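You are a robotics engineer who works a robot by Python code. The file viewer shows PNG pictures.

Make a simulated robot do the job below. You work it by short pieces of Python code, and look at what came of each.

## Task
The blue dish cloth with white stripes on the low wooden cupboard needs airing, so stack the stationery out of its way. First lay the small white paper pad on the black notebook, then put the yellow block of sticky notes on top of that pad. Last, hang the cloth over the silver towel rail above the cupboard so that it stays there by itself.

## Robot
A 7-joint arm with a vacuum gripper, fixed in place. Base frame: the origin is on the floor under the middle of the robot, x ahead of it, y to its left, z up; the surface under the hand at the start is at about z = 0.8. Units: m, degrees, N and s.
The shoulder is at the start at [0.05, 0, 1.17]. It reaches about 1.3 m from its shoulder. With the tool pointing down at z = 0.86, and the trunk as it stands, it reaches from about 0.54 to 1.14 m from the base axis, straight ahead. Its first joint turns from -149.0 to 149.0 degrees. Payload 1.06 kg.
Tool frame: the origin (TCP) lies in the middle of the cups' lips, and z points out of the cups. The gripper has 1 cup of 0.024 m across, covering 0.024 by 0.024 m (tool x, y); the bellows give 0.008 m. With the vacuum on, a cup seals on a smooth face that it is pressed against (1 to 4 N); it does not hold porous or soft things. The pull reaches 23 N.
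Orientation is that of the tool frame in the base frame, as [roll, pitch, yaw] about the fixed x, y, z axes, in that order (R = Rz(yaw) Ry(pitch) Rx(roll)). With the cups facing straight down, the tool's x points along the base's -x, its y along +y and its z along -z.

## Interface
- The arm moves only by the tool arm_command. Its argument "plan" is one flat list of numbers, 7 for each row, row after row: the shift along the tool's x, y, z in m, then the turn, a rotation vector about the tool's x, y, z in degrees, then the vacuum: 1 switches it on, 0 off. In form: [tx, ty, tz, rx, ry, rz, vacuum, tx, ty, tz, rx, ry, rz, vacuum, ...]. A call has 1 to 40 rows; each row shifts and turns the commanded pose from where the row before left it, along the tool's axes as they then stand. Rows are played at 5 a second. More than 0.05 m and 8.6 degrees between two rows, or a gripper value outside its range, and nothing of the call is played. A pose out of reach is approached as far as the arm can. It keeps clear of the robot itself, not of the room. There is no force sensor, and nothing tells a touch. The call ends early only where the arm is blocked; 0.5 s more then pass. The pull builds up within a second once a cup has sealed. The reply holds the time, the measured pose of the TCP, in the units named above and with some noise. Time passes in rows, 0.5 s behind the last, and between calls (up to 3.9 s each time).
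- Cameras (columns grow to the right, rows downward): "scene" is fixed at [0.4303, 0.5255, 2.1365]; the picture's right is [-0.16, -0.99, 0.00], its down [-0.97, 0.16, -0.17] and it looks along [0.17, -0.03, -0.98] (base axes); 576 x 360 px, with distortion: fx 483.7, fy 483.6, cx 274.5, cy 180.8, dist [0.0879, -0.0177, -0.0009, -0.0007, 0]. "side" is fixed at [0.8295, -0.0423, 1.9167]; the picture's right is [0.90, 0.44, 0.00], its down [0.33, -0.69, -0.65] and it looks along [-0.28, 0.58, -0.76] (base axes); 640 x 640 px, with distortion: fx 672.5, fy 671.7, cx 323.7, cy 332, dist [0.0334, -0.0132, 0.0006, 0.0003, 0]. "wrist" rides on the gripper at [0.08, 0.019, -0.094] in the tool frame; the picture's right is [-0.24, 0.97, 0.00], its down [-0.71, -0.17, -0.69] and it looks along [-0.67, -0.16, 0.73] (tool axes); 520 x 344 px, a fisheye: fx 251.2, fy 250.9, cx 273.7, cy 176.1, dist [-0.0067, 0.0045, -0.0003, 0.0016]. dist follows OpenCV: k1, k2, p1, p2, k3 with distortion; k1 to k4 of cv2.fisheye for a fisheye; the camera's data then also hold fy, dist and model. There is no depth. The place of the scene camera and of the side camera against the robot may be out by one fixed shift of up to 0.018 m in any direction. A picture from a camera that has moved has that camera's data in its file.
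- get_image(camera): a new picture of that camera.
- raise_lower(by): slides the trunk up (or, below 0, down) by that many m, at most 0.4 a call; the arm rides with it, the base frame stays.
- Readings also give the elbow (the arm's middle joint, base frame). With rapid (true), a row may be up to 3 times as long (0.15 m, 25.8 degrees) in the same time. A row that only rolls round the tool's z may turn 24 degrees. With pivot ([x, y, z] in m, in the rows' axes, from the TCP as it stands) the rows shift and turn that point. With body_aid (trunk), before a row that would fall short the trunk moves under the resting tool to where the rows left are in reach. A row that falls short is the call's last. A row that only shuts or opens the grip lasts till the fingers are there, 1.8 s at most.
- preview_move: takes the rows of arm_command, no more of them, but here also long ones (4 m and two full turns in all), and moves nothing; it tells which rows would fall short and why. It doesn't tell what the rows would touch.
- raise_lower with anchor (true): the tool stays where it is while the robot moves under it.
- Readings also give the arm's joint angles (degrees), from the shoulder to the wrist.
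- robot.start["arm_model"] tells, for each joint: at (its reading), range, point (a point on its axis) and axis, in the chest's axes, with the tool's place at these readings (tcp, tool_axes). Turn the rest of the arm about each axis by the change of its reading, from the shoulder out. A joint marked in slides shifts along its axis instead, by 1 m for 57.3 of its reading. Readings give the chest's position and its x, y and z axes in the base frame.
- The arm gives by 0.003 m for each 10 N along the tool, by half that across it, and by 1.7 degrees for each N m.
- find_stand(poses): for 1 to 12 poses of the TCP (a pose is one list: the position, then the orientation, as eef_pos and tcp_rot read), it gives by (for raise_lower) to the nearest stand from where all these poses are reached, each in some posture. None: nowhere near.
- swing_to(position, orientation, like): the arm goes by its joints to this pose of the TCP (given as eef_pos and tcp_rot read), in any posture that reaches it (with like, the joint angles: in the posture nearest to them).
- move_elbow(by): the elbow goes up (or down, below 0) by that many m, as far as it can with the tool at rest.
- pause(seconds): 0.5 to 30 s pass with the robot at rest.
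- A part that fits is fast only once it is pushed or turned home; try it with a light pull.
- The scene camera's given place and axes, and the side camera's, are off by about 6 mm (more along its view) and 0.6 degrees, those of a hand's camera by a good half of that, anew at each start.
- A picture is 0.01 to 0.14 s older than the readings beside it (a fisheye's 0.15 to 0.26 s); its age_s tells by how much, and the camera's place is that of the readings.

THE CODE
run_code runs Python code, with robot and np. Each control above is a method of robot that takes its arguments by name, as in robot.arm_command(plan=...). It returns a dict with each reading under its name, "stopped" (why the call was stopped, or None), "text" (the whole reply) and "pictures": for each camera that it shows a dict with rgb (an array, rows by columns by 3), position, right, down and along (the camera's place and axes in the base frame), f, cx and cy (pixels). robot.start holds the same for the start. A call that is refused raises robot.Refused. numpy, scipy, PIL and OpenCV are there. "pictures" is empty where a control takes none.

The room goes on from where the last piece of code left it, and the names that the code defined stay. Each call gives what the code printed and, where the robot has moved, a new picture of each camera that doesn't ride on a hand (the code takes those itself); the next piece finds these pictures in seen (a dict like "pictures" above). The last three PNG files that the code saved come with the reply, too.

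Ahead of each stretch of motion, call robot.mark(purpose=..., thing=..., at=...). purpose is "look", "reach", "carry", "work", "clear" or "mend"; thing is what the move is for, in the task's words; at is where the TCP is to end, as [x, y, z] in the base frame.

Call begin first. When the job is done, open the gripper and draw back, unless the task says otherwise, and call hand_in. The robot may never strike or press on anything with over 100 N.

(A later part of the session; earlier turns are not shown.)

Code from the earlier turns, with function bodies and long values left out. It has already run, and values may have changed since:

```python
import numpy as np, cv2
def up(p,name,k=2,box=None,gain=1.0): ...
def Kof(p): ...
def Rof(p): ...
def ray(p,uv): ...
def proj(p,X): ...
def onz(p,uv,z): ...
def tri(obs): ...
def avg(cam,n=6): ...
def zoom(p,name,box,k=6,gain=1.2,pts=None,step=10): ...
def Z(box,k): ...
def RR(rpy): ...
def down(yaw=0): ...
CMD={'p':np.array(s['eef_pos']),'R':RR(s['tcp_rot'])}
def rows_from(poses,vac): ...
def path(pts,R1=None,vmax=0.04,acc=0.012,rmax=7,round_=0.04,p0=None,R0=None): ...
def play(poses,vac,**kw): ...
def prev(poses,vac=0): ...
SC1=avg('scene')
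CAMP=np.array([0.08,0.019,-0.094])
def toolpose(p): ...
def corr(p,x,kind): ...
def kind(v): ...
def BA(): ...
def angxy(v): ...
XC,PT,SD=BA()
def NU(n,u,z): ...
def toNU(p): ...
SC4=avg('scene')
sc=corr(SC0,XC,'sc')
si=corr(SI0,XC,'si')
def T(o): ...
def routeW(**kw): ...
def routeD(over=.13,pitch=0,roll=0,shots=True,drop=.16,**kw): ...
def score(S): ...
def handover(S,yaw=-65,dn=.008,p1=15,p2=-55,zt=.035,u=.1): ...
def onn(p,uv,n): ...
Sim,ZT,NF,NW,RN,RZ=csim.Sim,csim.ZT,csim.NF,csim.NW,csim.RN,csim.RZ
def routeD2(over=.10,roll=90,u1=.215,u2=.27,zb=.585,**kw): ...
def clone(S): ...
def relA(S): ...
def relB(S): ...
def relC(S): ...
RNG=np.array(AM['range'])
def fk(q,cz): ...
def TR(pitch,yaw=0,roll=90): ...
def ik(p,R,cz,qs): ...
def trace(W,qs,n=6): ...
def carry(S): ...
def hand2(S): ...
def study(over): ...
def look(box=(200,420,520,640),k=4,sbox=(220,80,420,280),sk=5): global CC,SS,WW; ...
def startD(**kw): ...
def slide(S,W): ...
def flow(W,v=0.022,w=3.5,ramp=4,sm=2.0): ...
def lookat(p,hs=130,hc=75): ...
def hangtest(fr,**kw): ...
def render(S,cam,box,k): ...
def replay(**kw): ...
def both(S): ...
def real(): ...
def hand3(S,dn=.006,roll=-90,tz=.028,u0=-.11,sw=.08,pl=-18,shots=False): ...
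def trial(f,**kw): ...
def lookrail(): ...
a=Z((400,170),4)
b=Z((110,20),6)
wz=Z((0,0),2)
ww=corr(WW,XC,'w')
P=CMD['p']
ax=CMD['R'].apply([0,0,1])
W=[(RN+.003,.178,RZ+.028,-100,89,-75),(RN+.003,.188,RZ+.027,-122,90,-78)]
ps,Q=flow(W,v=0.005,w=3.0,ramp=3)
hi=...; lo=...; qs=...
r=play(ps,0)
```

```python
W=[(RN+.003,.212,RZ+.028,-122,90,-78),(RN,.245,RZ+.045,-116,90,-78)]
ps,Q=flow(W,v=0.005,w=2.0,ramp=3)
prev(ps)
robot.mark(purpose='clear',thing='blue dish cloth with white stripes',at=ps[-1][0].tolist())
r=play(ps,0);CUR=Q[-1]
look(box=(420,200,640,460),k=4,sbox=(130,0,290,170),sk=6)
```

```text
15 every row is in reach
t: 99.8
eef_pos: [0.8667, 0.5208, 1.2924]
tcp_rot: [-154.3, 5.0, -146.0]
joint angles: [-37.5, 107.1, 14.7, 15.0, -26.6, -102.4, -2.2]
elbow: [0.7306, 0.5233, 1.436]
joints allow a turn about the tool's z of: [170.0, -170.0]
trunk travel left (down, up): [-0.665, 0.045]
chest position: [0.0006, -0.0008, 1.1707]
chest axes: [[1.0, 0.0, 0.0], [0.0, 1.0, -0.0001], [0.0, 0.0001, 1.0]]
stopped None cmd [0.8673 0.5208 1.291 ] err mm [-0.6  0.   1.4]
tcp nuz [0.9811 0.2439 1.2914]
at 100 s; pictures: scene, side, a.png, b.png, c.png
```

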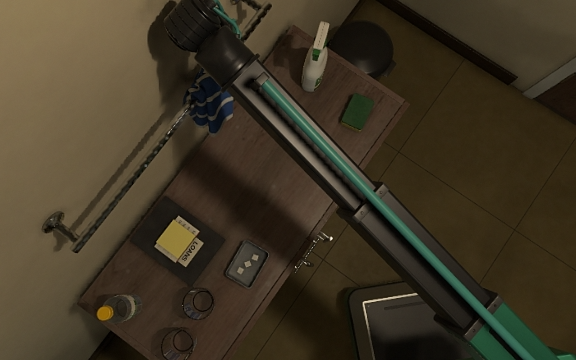

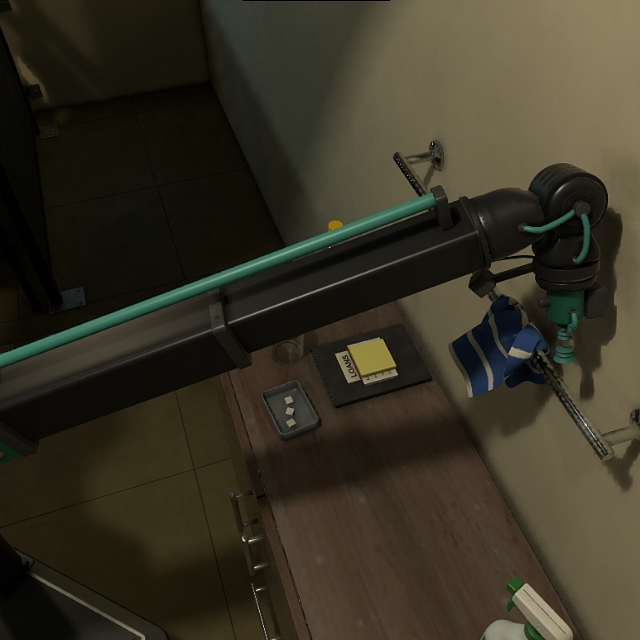

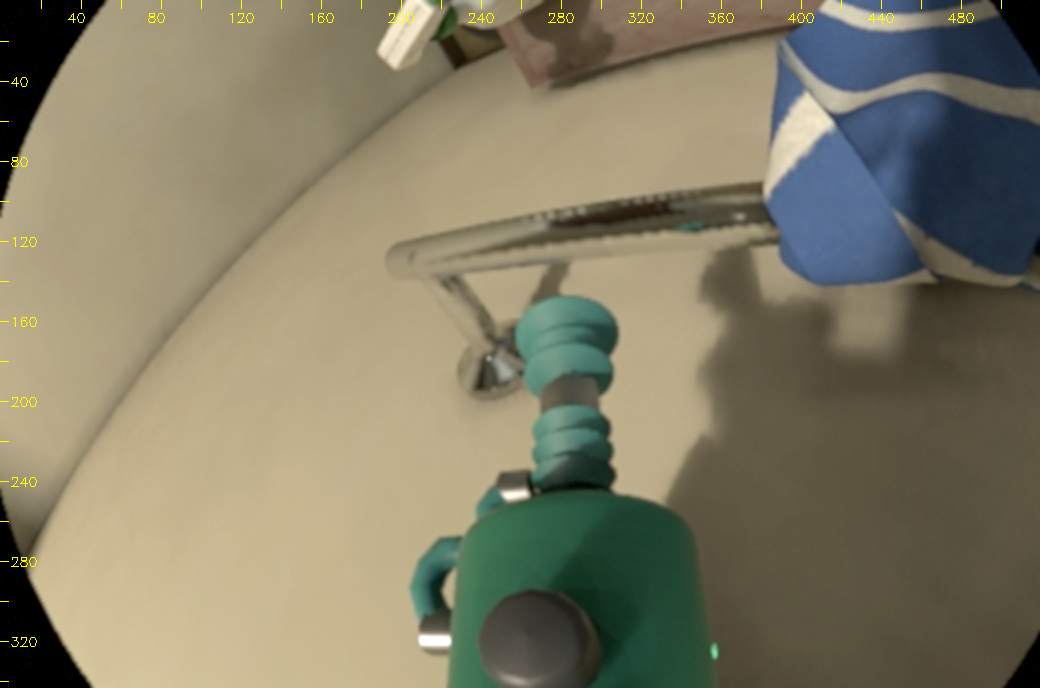

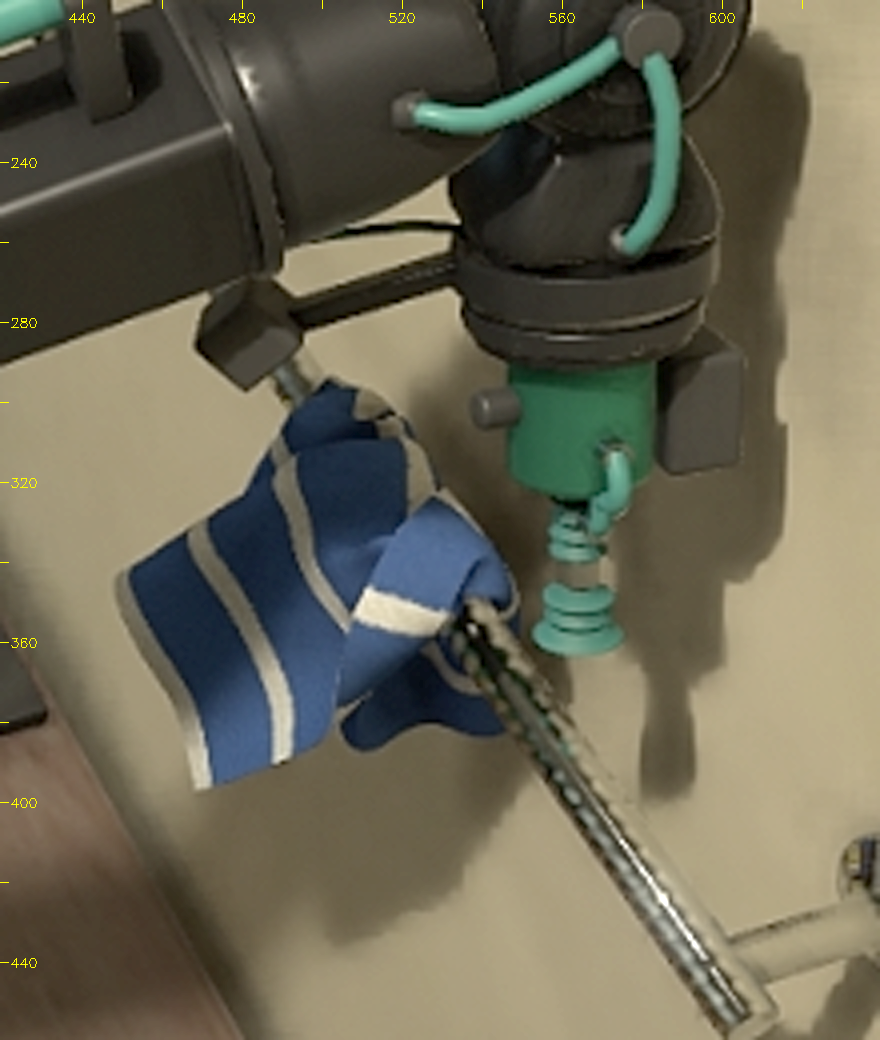

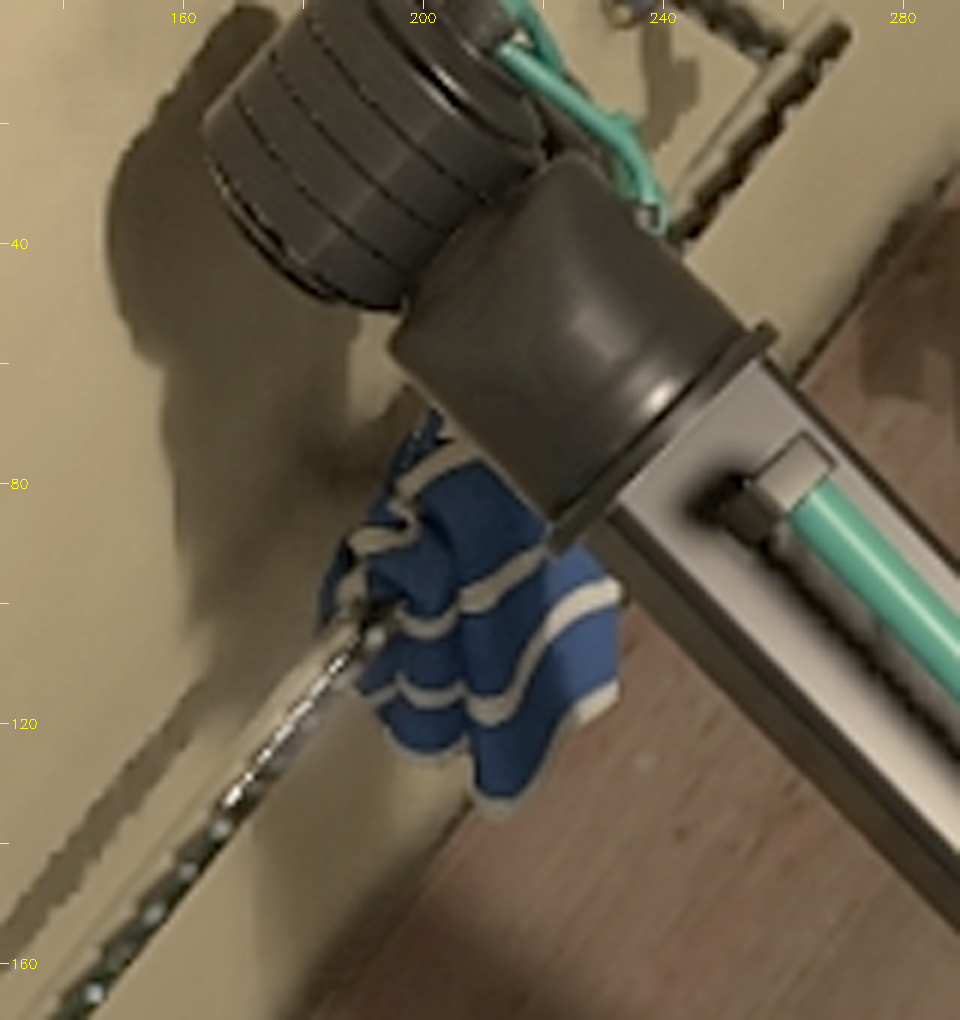

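```python
W=[(.93,.265,1.315,-116,88,-78),(.74,.29,1.29,-110,80,-78)]
ps,Q=flow(W,v=0.025,w=3.0,ramp=4)
prev(ps)
robot.mark(purpose='clear',thing='blue dish cloth with white stripes',at=ps[-1][0].tolist())
r=play(ps,0);CUR=Q[-1]
SA=avg('side',6);CA=avg('scene',6)
print(robot.pause(seconds=8)['t'])
SB=avg('side',6);CB=avg('scene',6)
def shift(A,B,box):
    f=cv2.calcOpticalFlowFarneback(cv2.cvtColor(A['rgb'],cv2.COLOR_RGB2GRAY),cv2.cvtColor(B['rgb'],cv2.COLOR_RGB2GRAY),None,.5,3,11,3,5,1.1,0)[box[1]:box[3],box[0]:box[2]]
    return np.percentile(np.linalg.norm(f,axis=2),[50,95]).round(2)
print('cloth motion px',shift(SA,SB,(460,300,545,390)),shift(CA,CB,(190,70,232,130)))
for nm,box in dict(sponge=(338,90,376,134),spray=(298,20,332,94),tray=(224,238,270,290),glass1=(180,286,218,322),glass2=(160,325,198,360),bottle=(94,292,144,324)).items(): print(nm,shift(SC1,CB,box))
print('stack',shift(SC4,CB,(150,212,205,268)))
zoom(SB,'a.png',(420,260,620,450),5,gain=1.6,step=20);zoom(CB,'b.png',(0,0,440,360),3,gain=1.4,step=20);zoom(SB,'c.png',(190,200,460,640),3,gain=1.5,step=20)
```

```text
14 every row is in reach
t: 103.0
eef_pos: [0.7273, 0.3191, 1.2893]
tcp_rot: [-160.2, 4.1, -156.4]
joint angles: [-30.3, 112.0, 9.0, 9.3, -21.4, -109.0, -0.2]
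elbow: [0.6079, 0.3262, 1.4347]
joints allow a turn about the tool's z of: [170.0, 0.0]
trunk travel left (down, up): [-0.665, 0.045]
chest position: [0.0006, -0.0008, 1.1707]
chest axes: [[1.0, 0.0, 0.0], [0.0, 1.0, -0.0001], [0.0, 0.0001, 1.0]]
stopped None cmd [0.7283 0.3182 1.29  ] err mm [-1.   0.9 -0.7]
111.0
cloth motion px [0.01 0.11] [0.01 0.03]
sponge [ 5.13 11.01]
spray [0.14 4.73]
tray [0.02 0.1 ]
glass1 [0.02 0.06]
glass2 [0.03 0.09]
bottle [0.02 0.07]
stack [0.01 0.13]
at 111 s; pictures: scene, side, a.png, b.png, c.png
```

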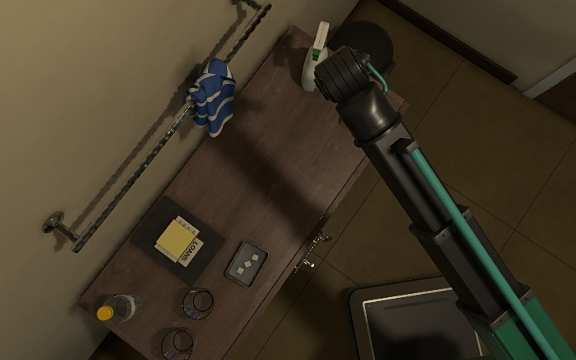

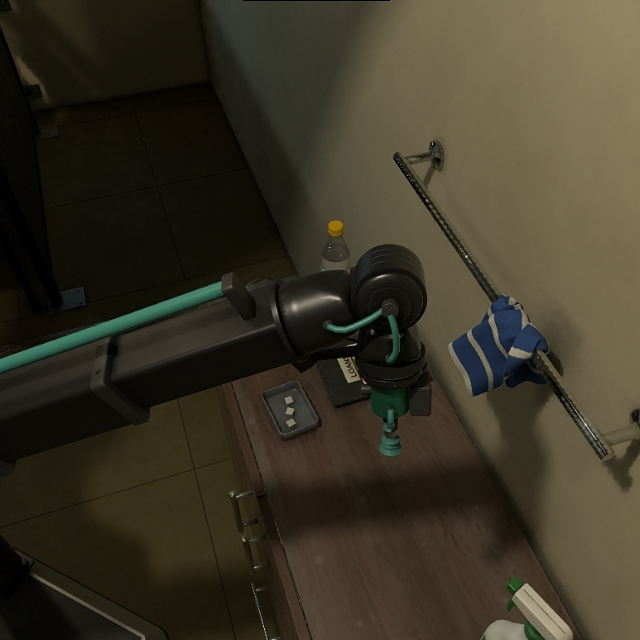

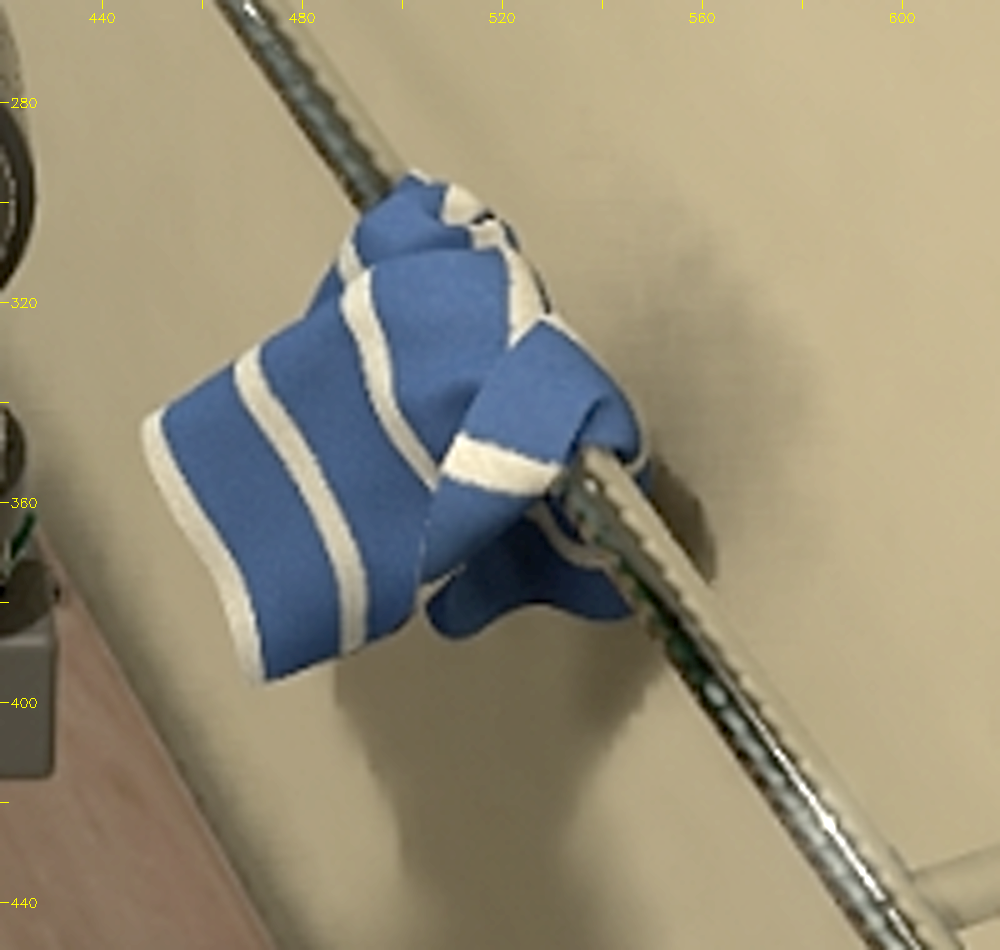

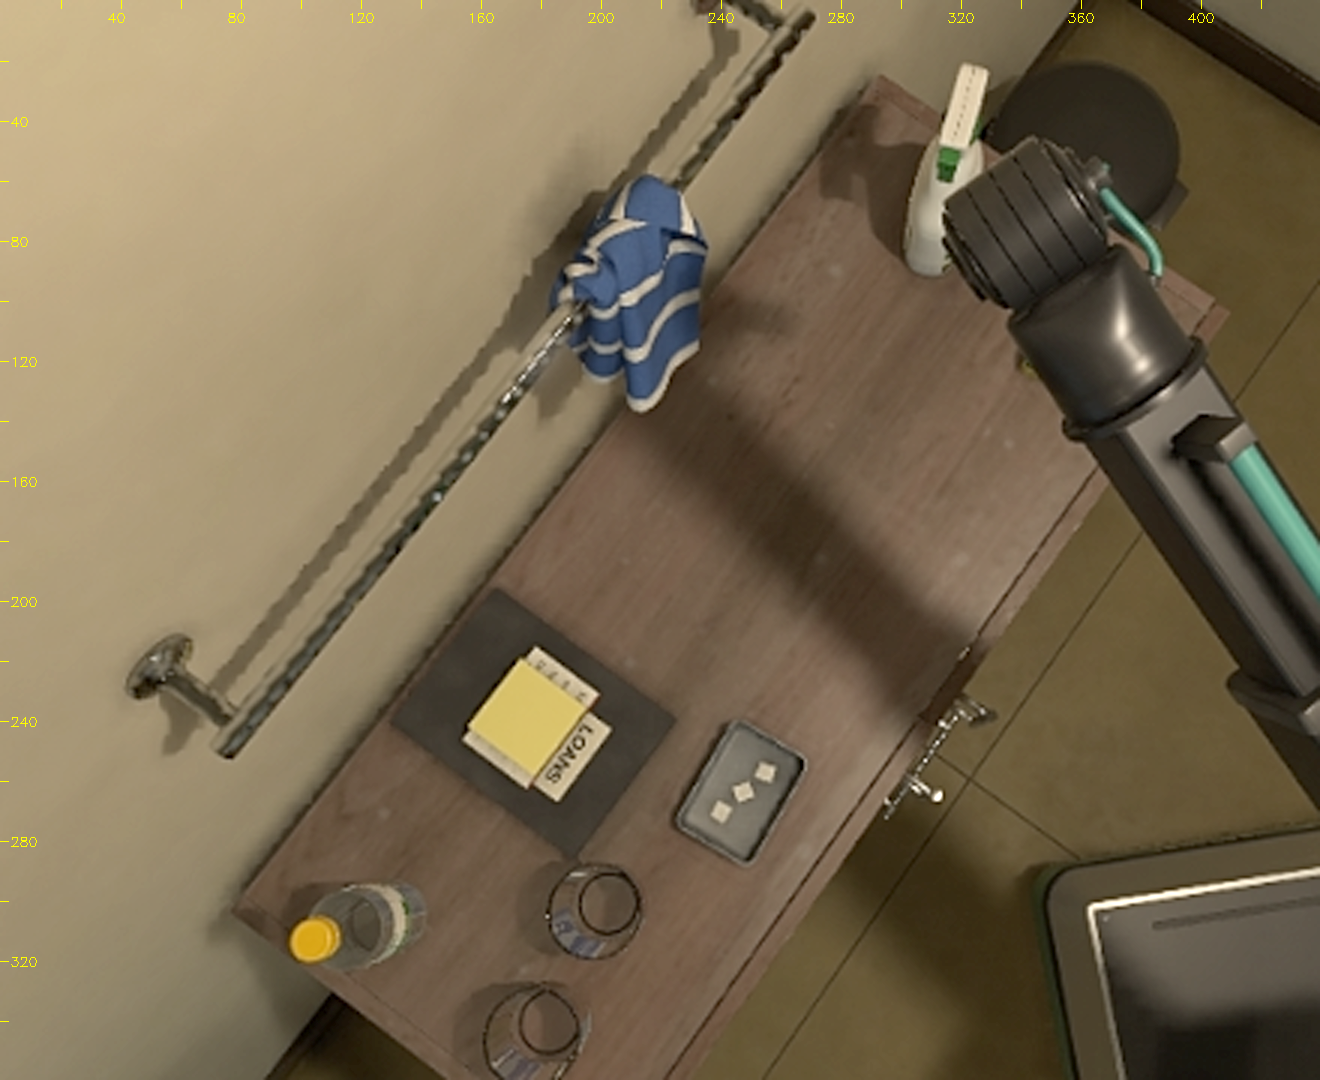

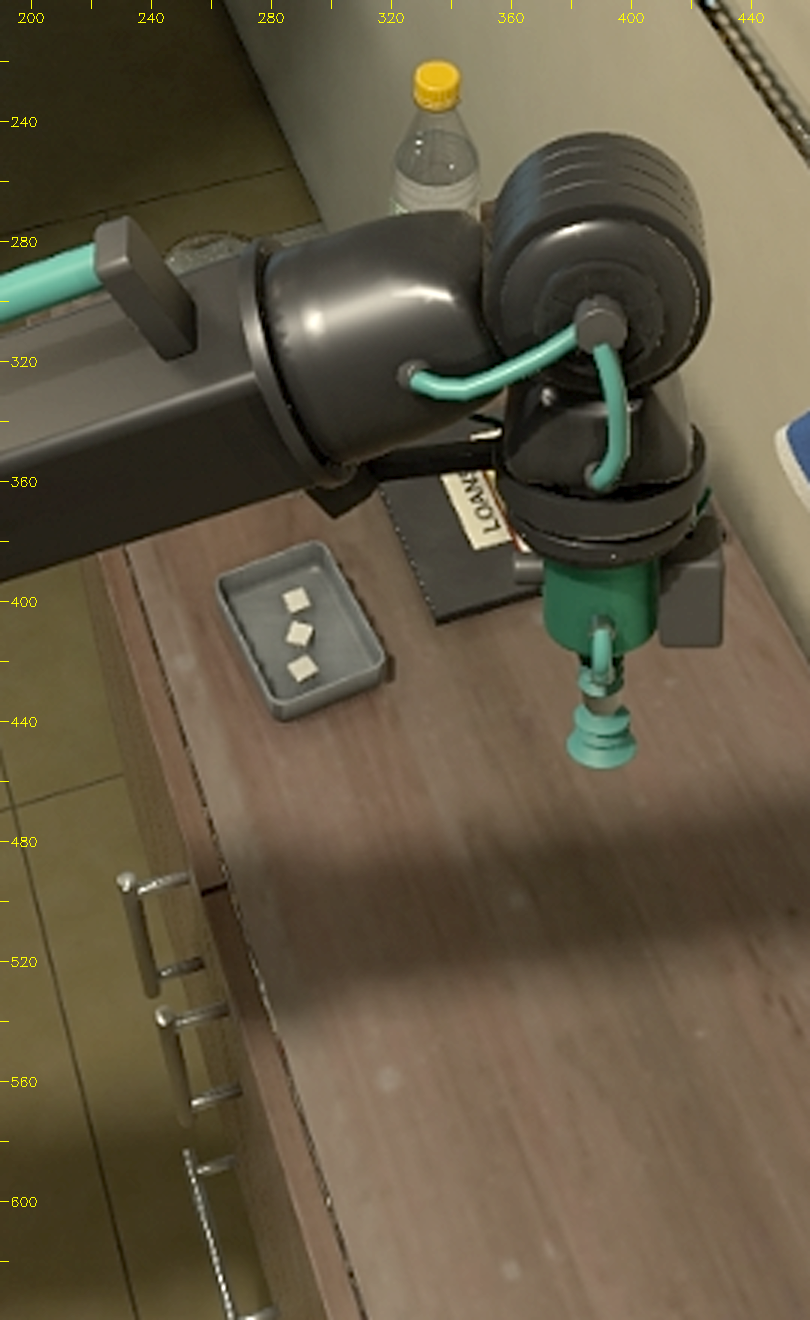

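```python
for nm,box in dict(sponge=(338,90,376,134),spray=(298,20,332,94),notebook=(130,195,160,245)).items(): print(nm,shift(SC1,CC,box))
a=Z((420,260),5);b=Z((0,0),3)
print('room-side corner',T([(si,a(262,682)),(sc,b(697,347))]),'flute',T([(si,a(143,425)),(sc,b(642,408))]))
for n_ in(1.0,1.02,1.04): print('wall-side hem',onn(si,a(455,638),n_).round(3),onn(si,a(620,618),n_).round(3))
```

```text
sponge [0.08 0.31]
spray [0.06 0.38]
notebook [0.16 2.89]
room-side corner (array([0.9397, 0.1542, 1.1064]), [[-1.0, 0.2], [-0.4, -0.6]]) flute (array([0.9309, 0.0847, 1.1501]), [[0.6, -0.2], [0.3, 0.3]])
wall-side hem [1.    0.162 1.111] [1.    0.215 1.192]
wall-side hem [1.02  0.141 1.075] [1.02  0.197 1.16 ]
wall-side hem [1.04  0.121 1.039] [1.04  0.18  1.127]
at 111 s; pictures: none, as the robot has not moved
```

Request:
hand_in()

```text
Handed in.
```

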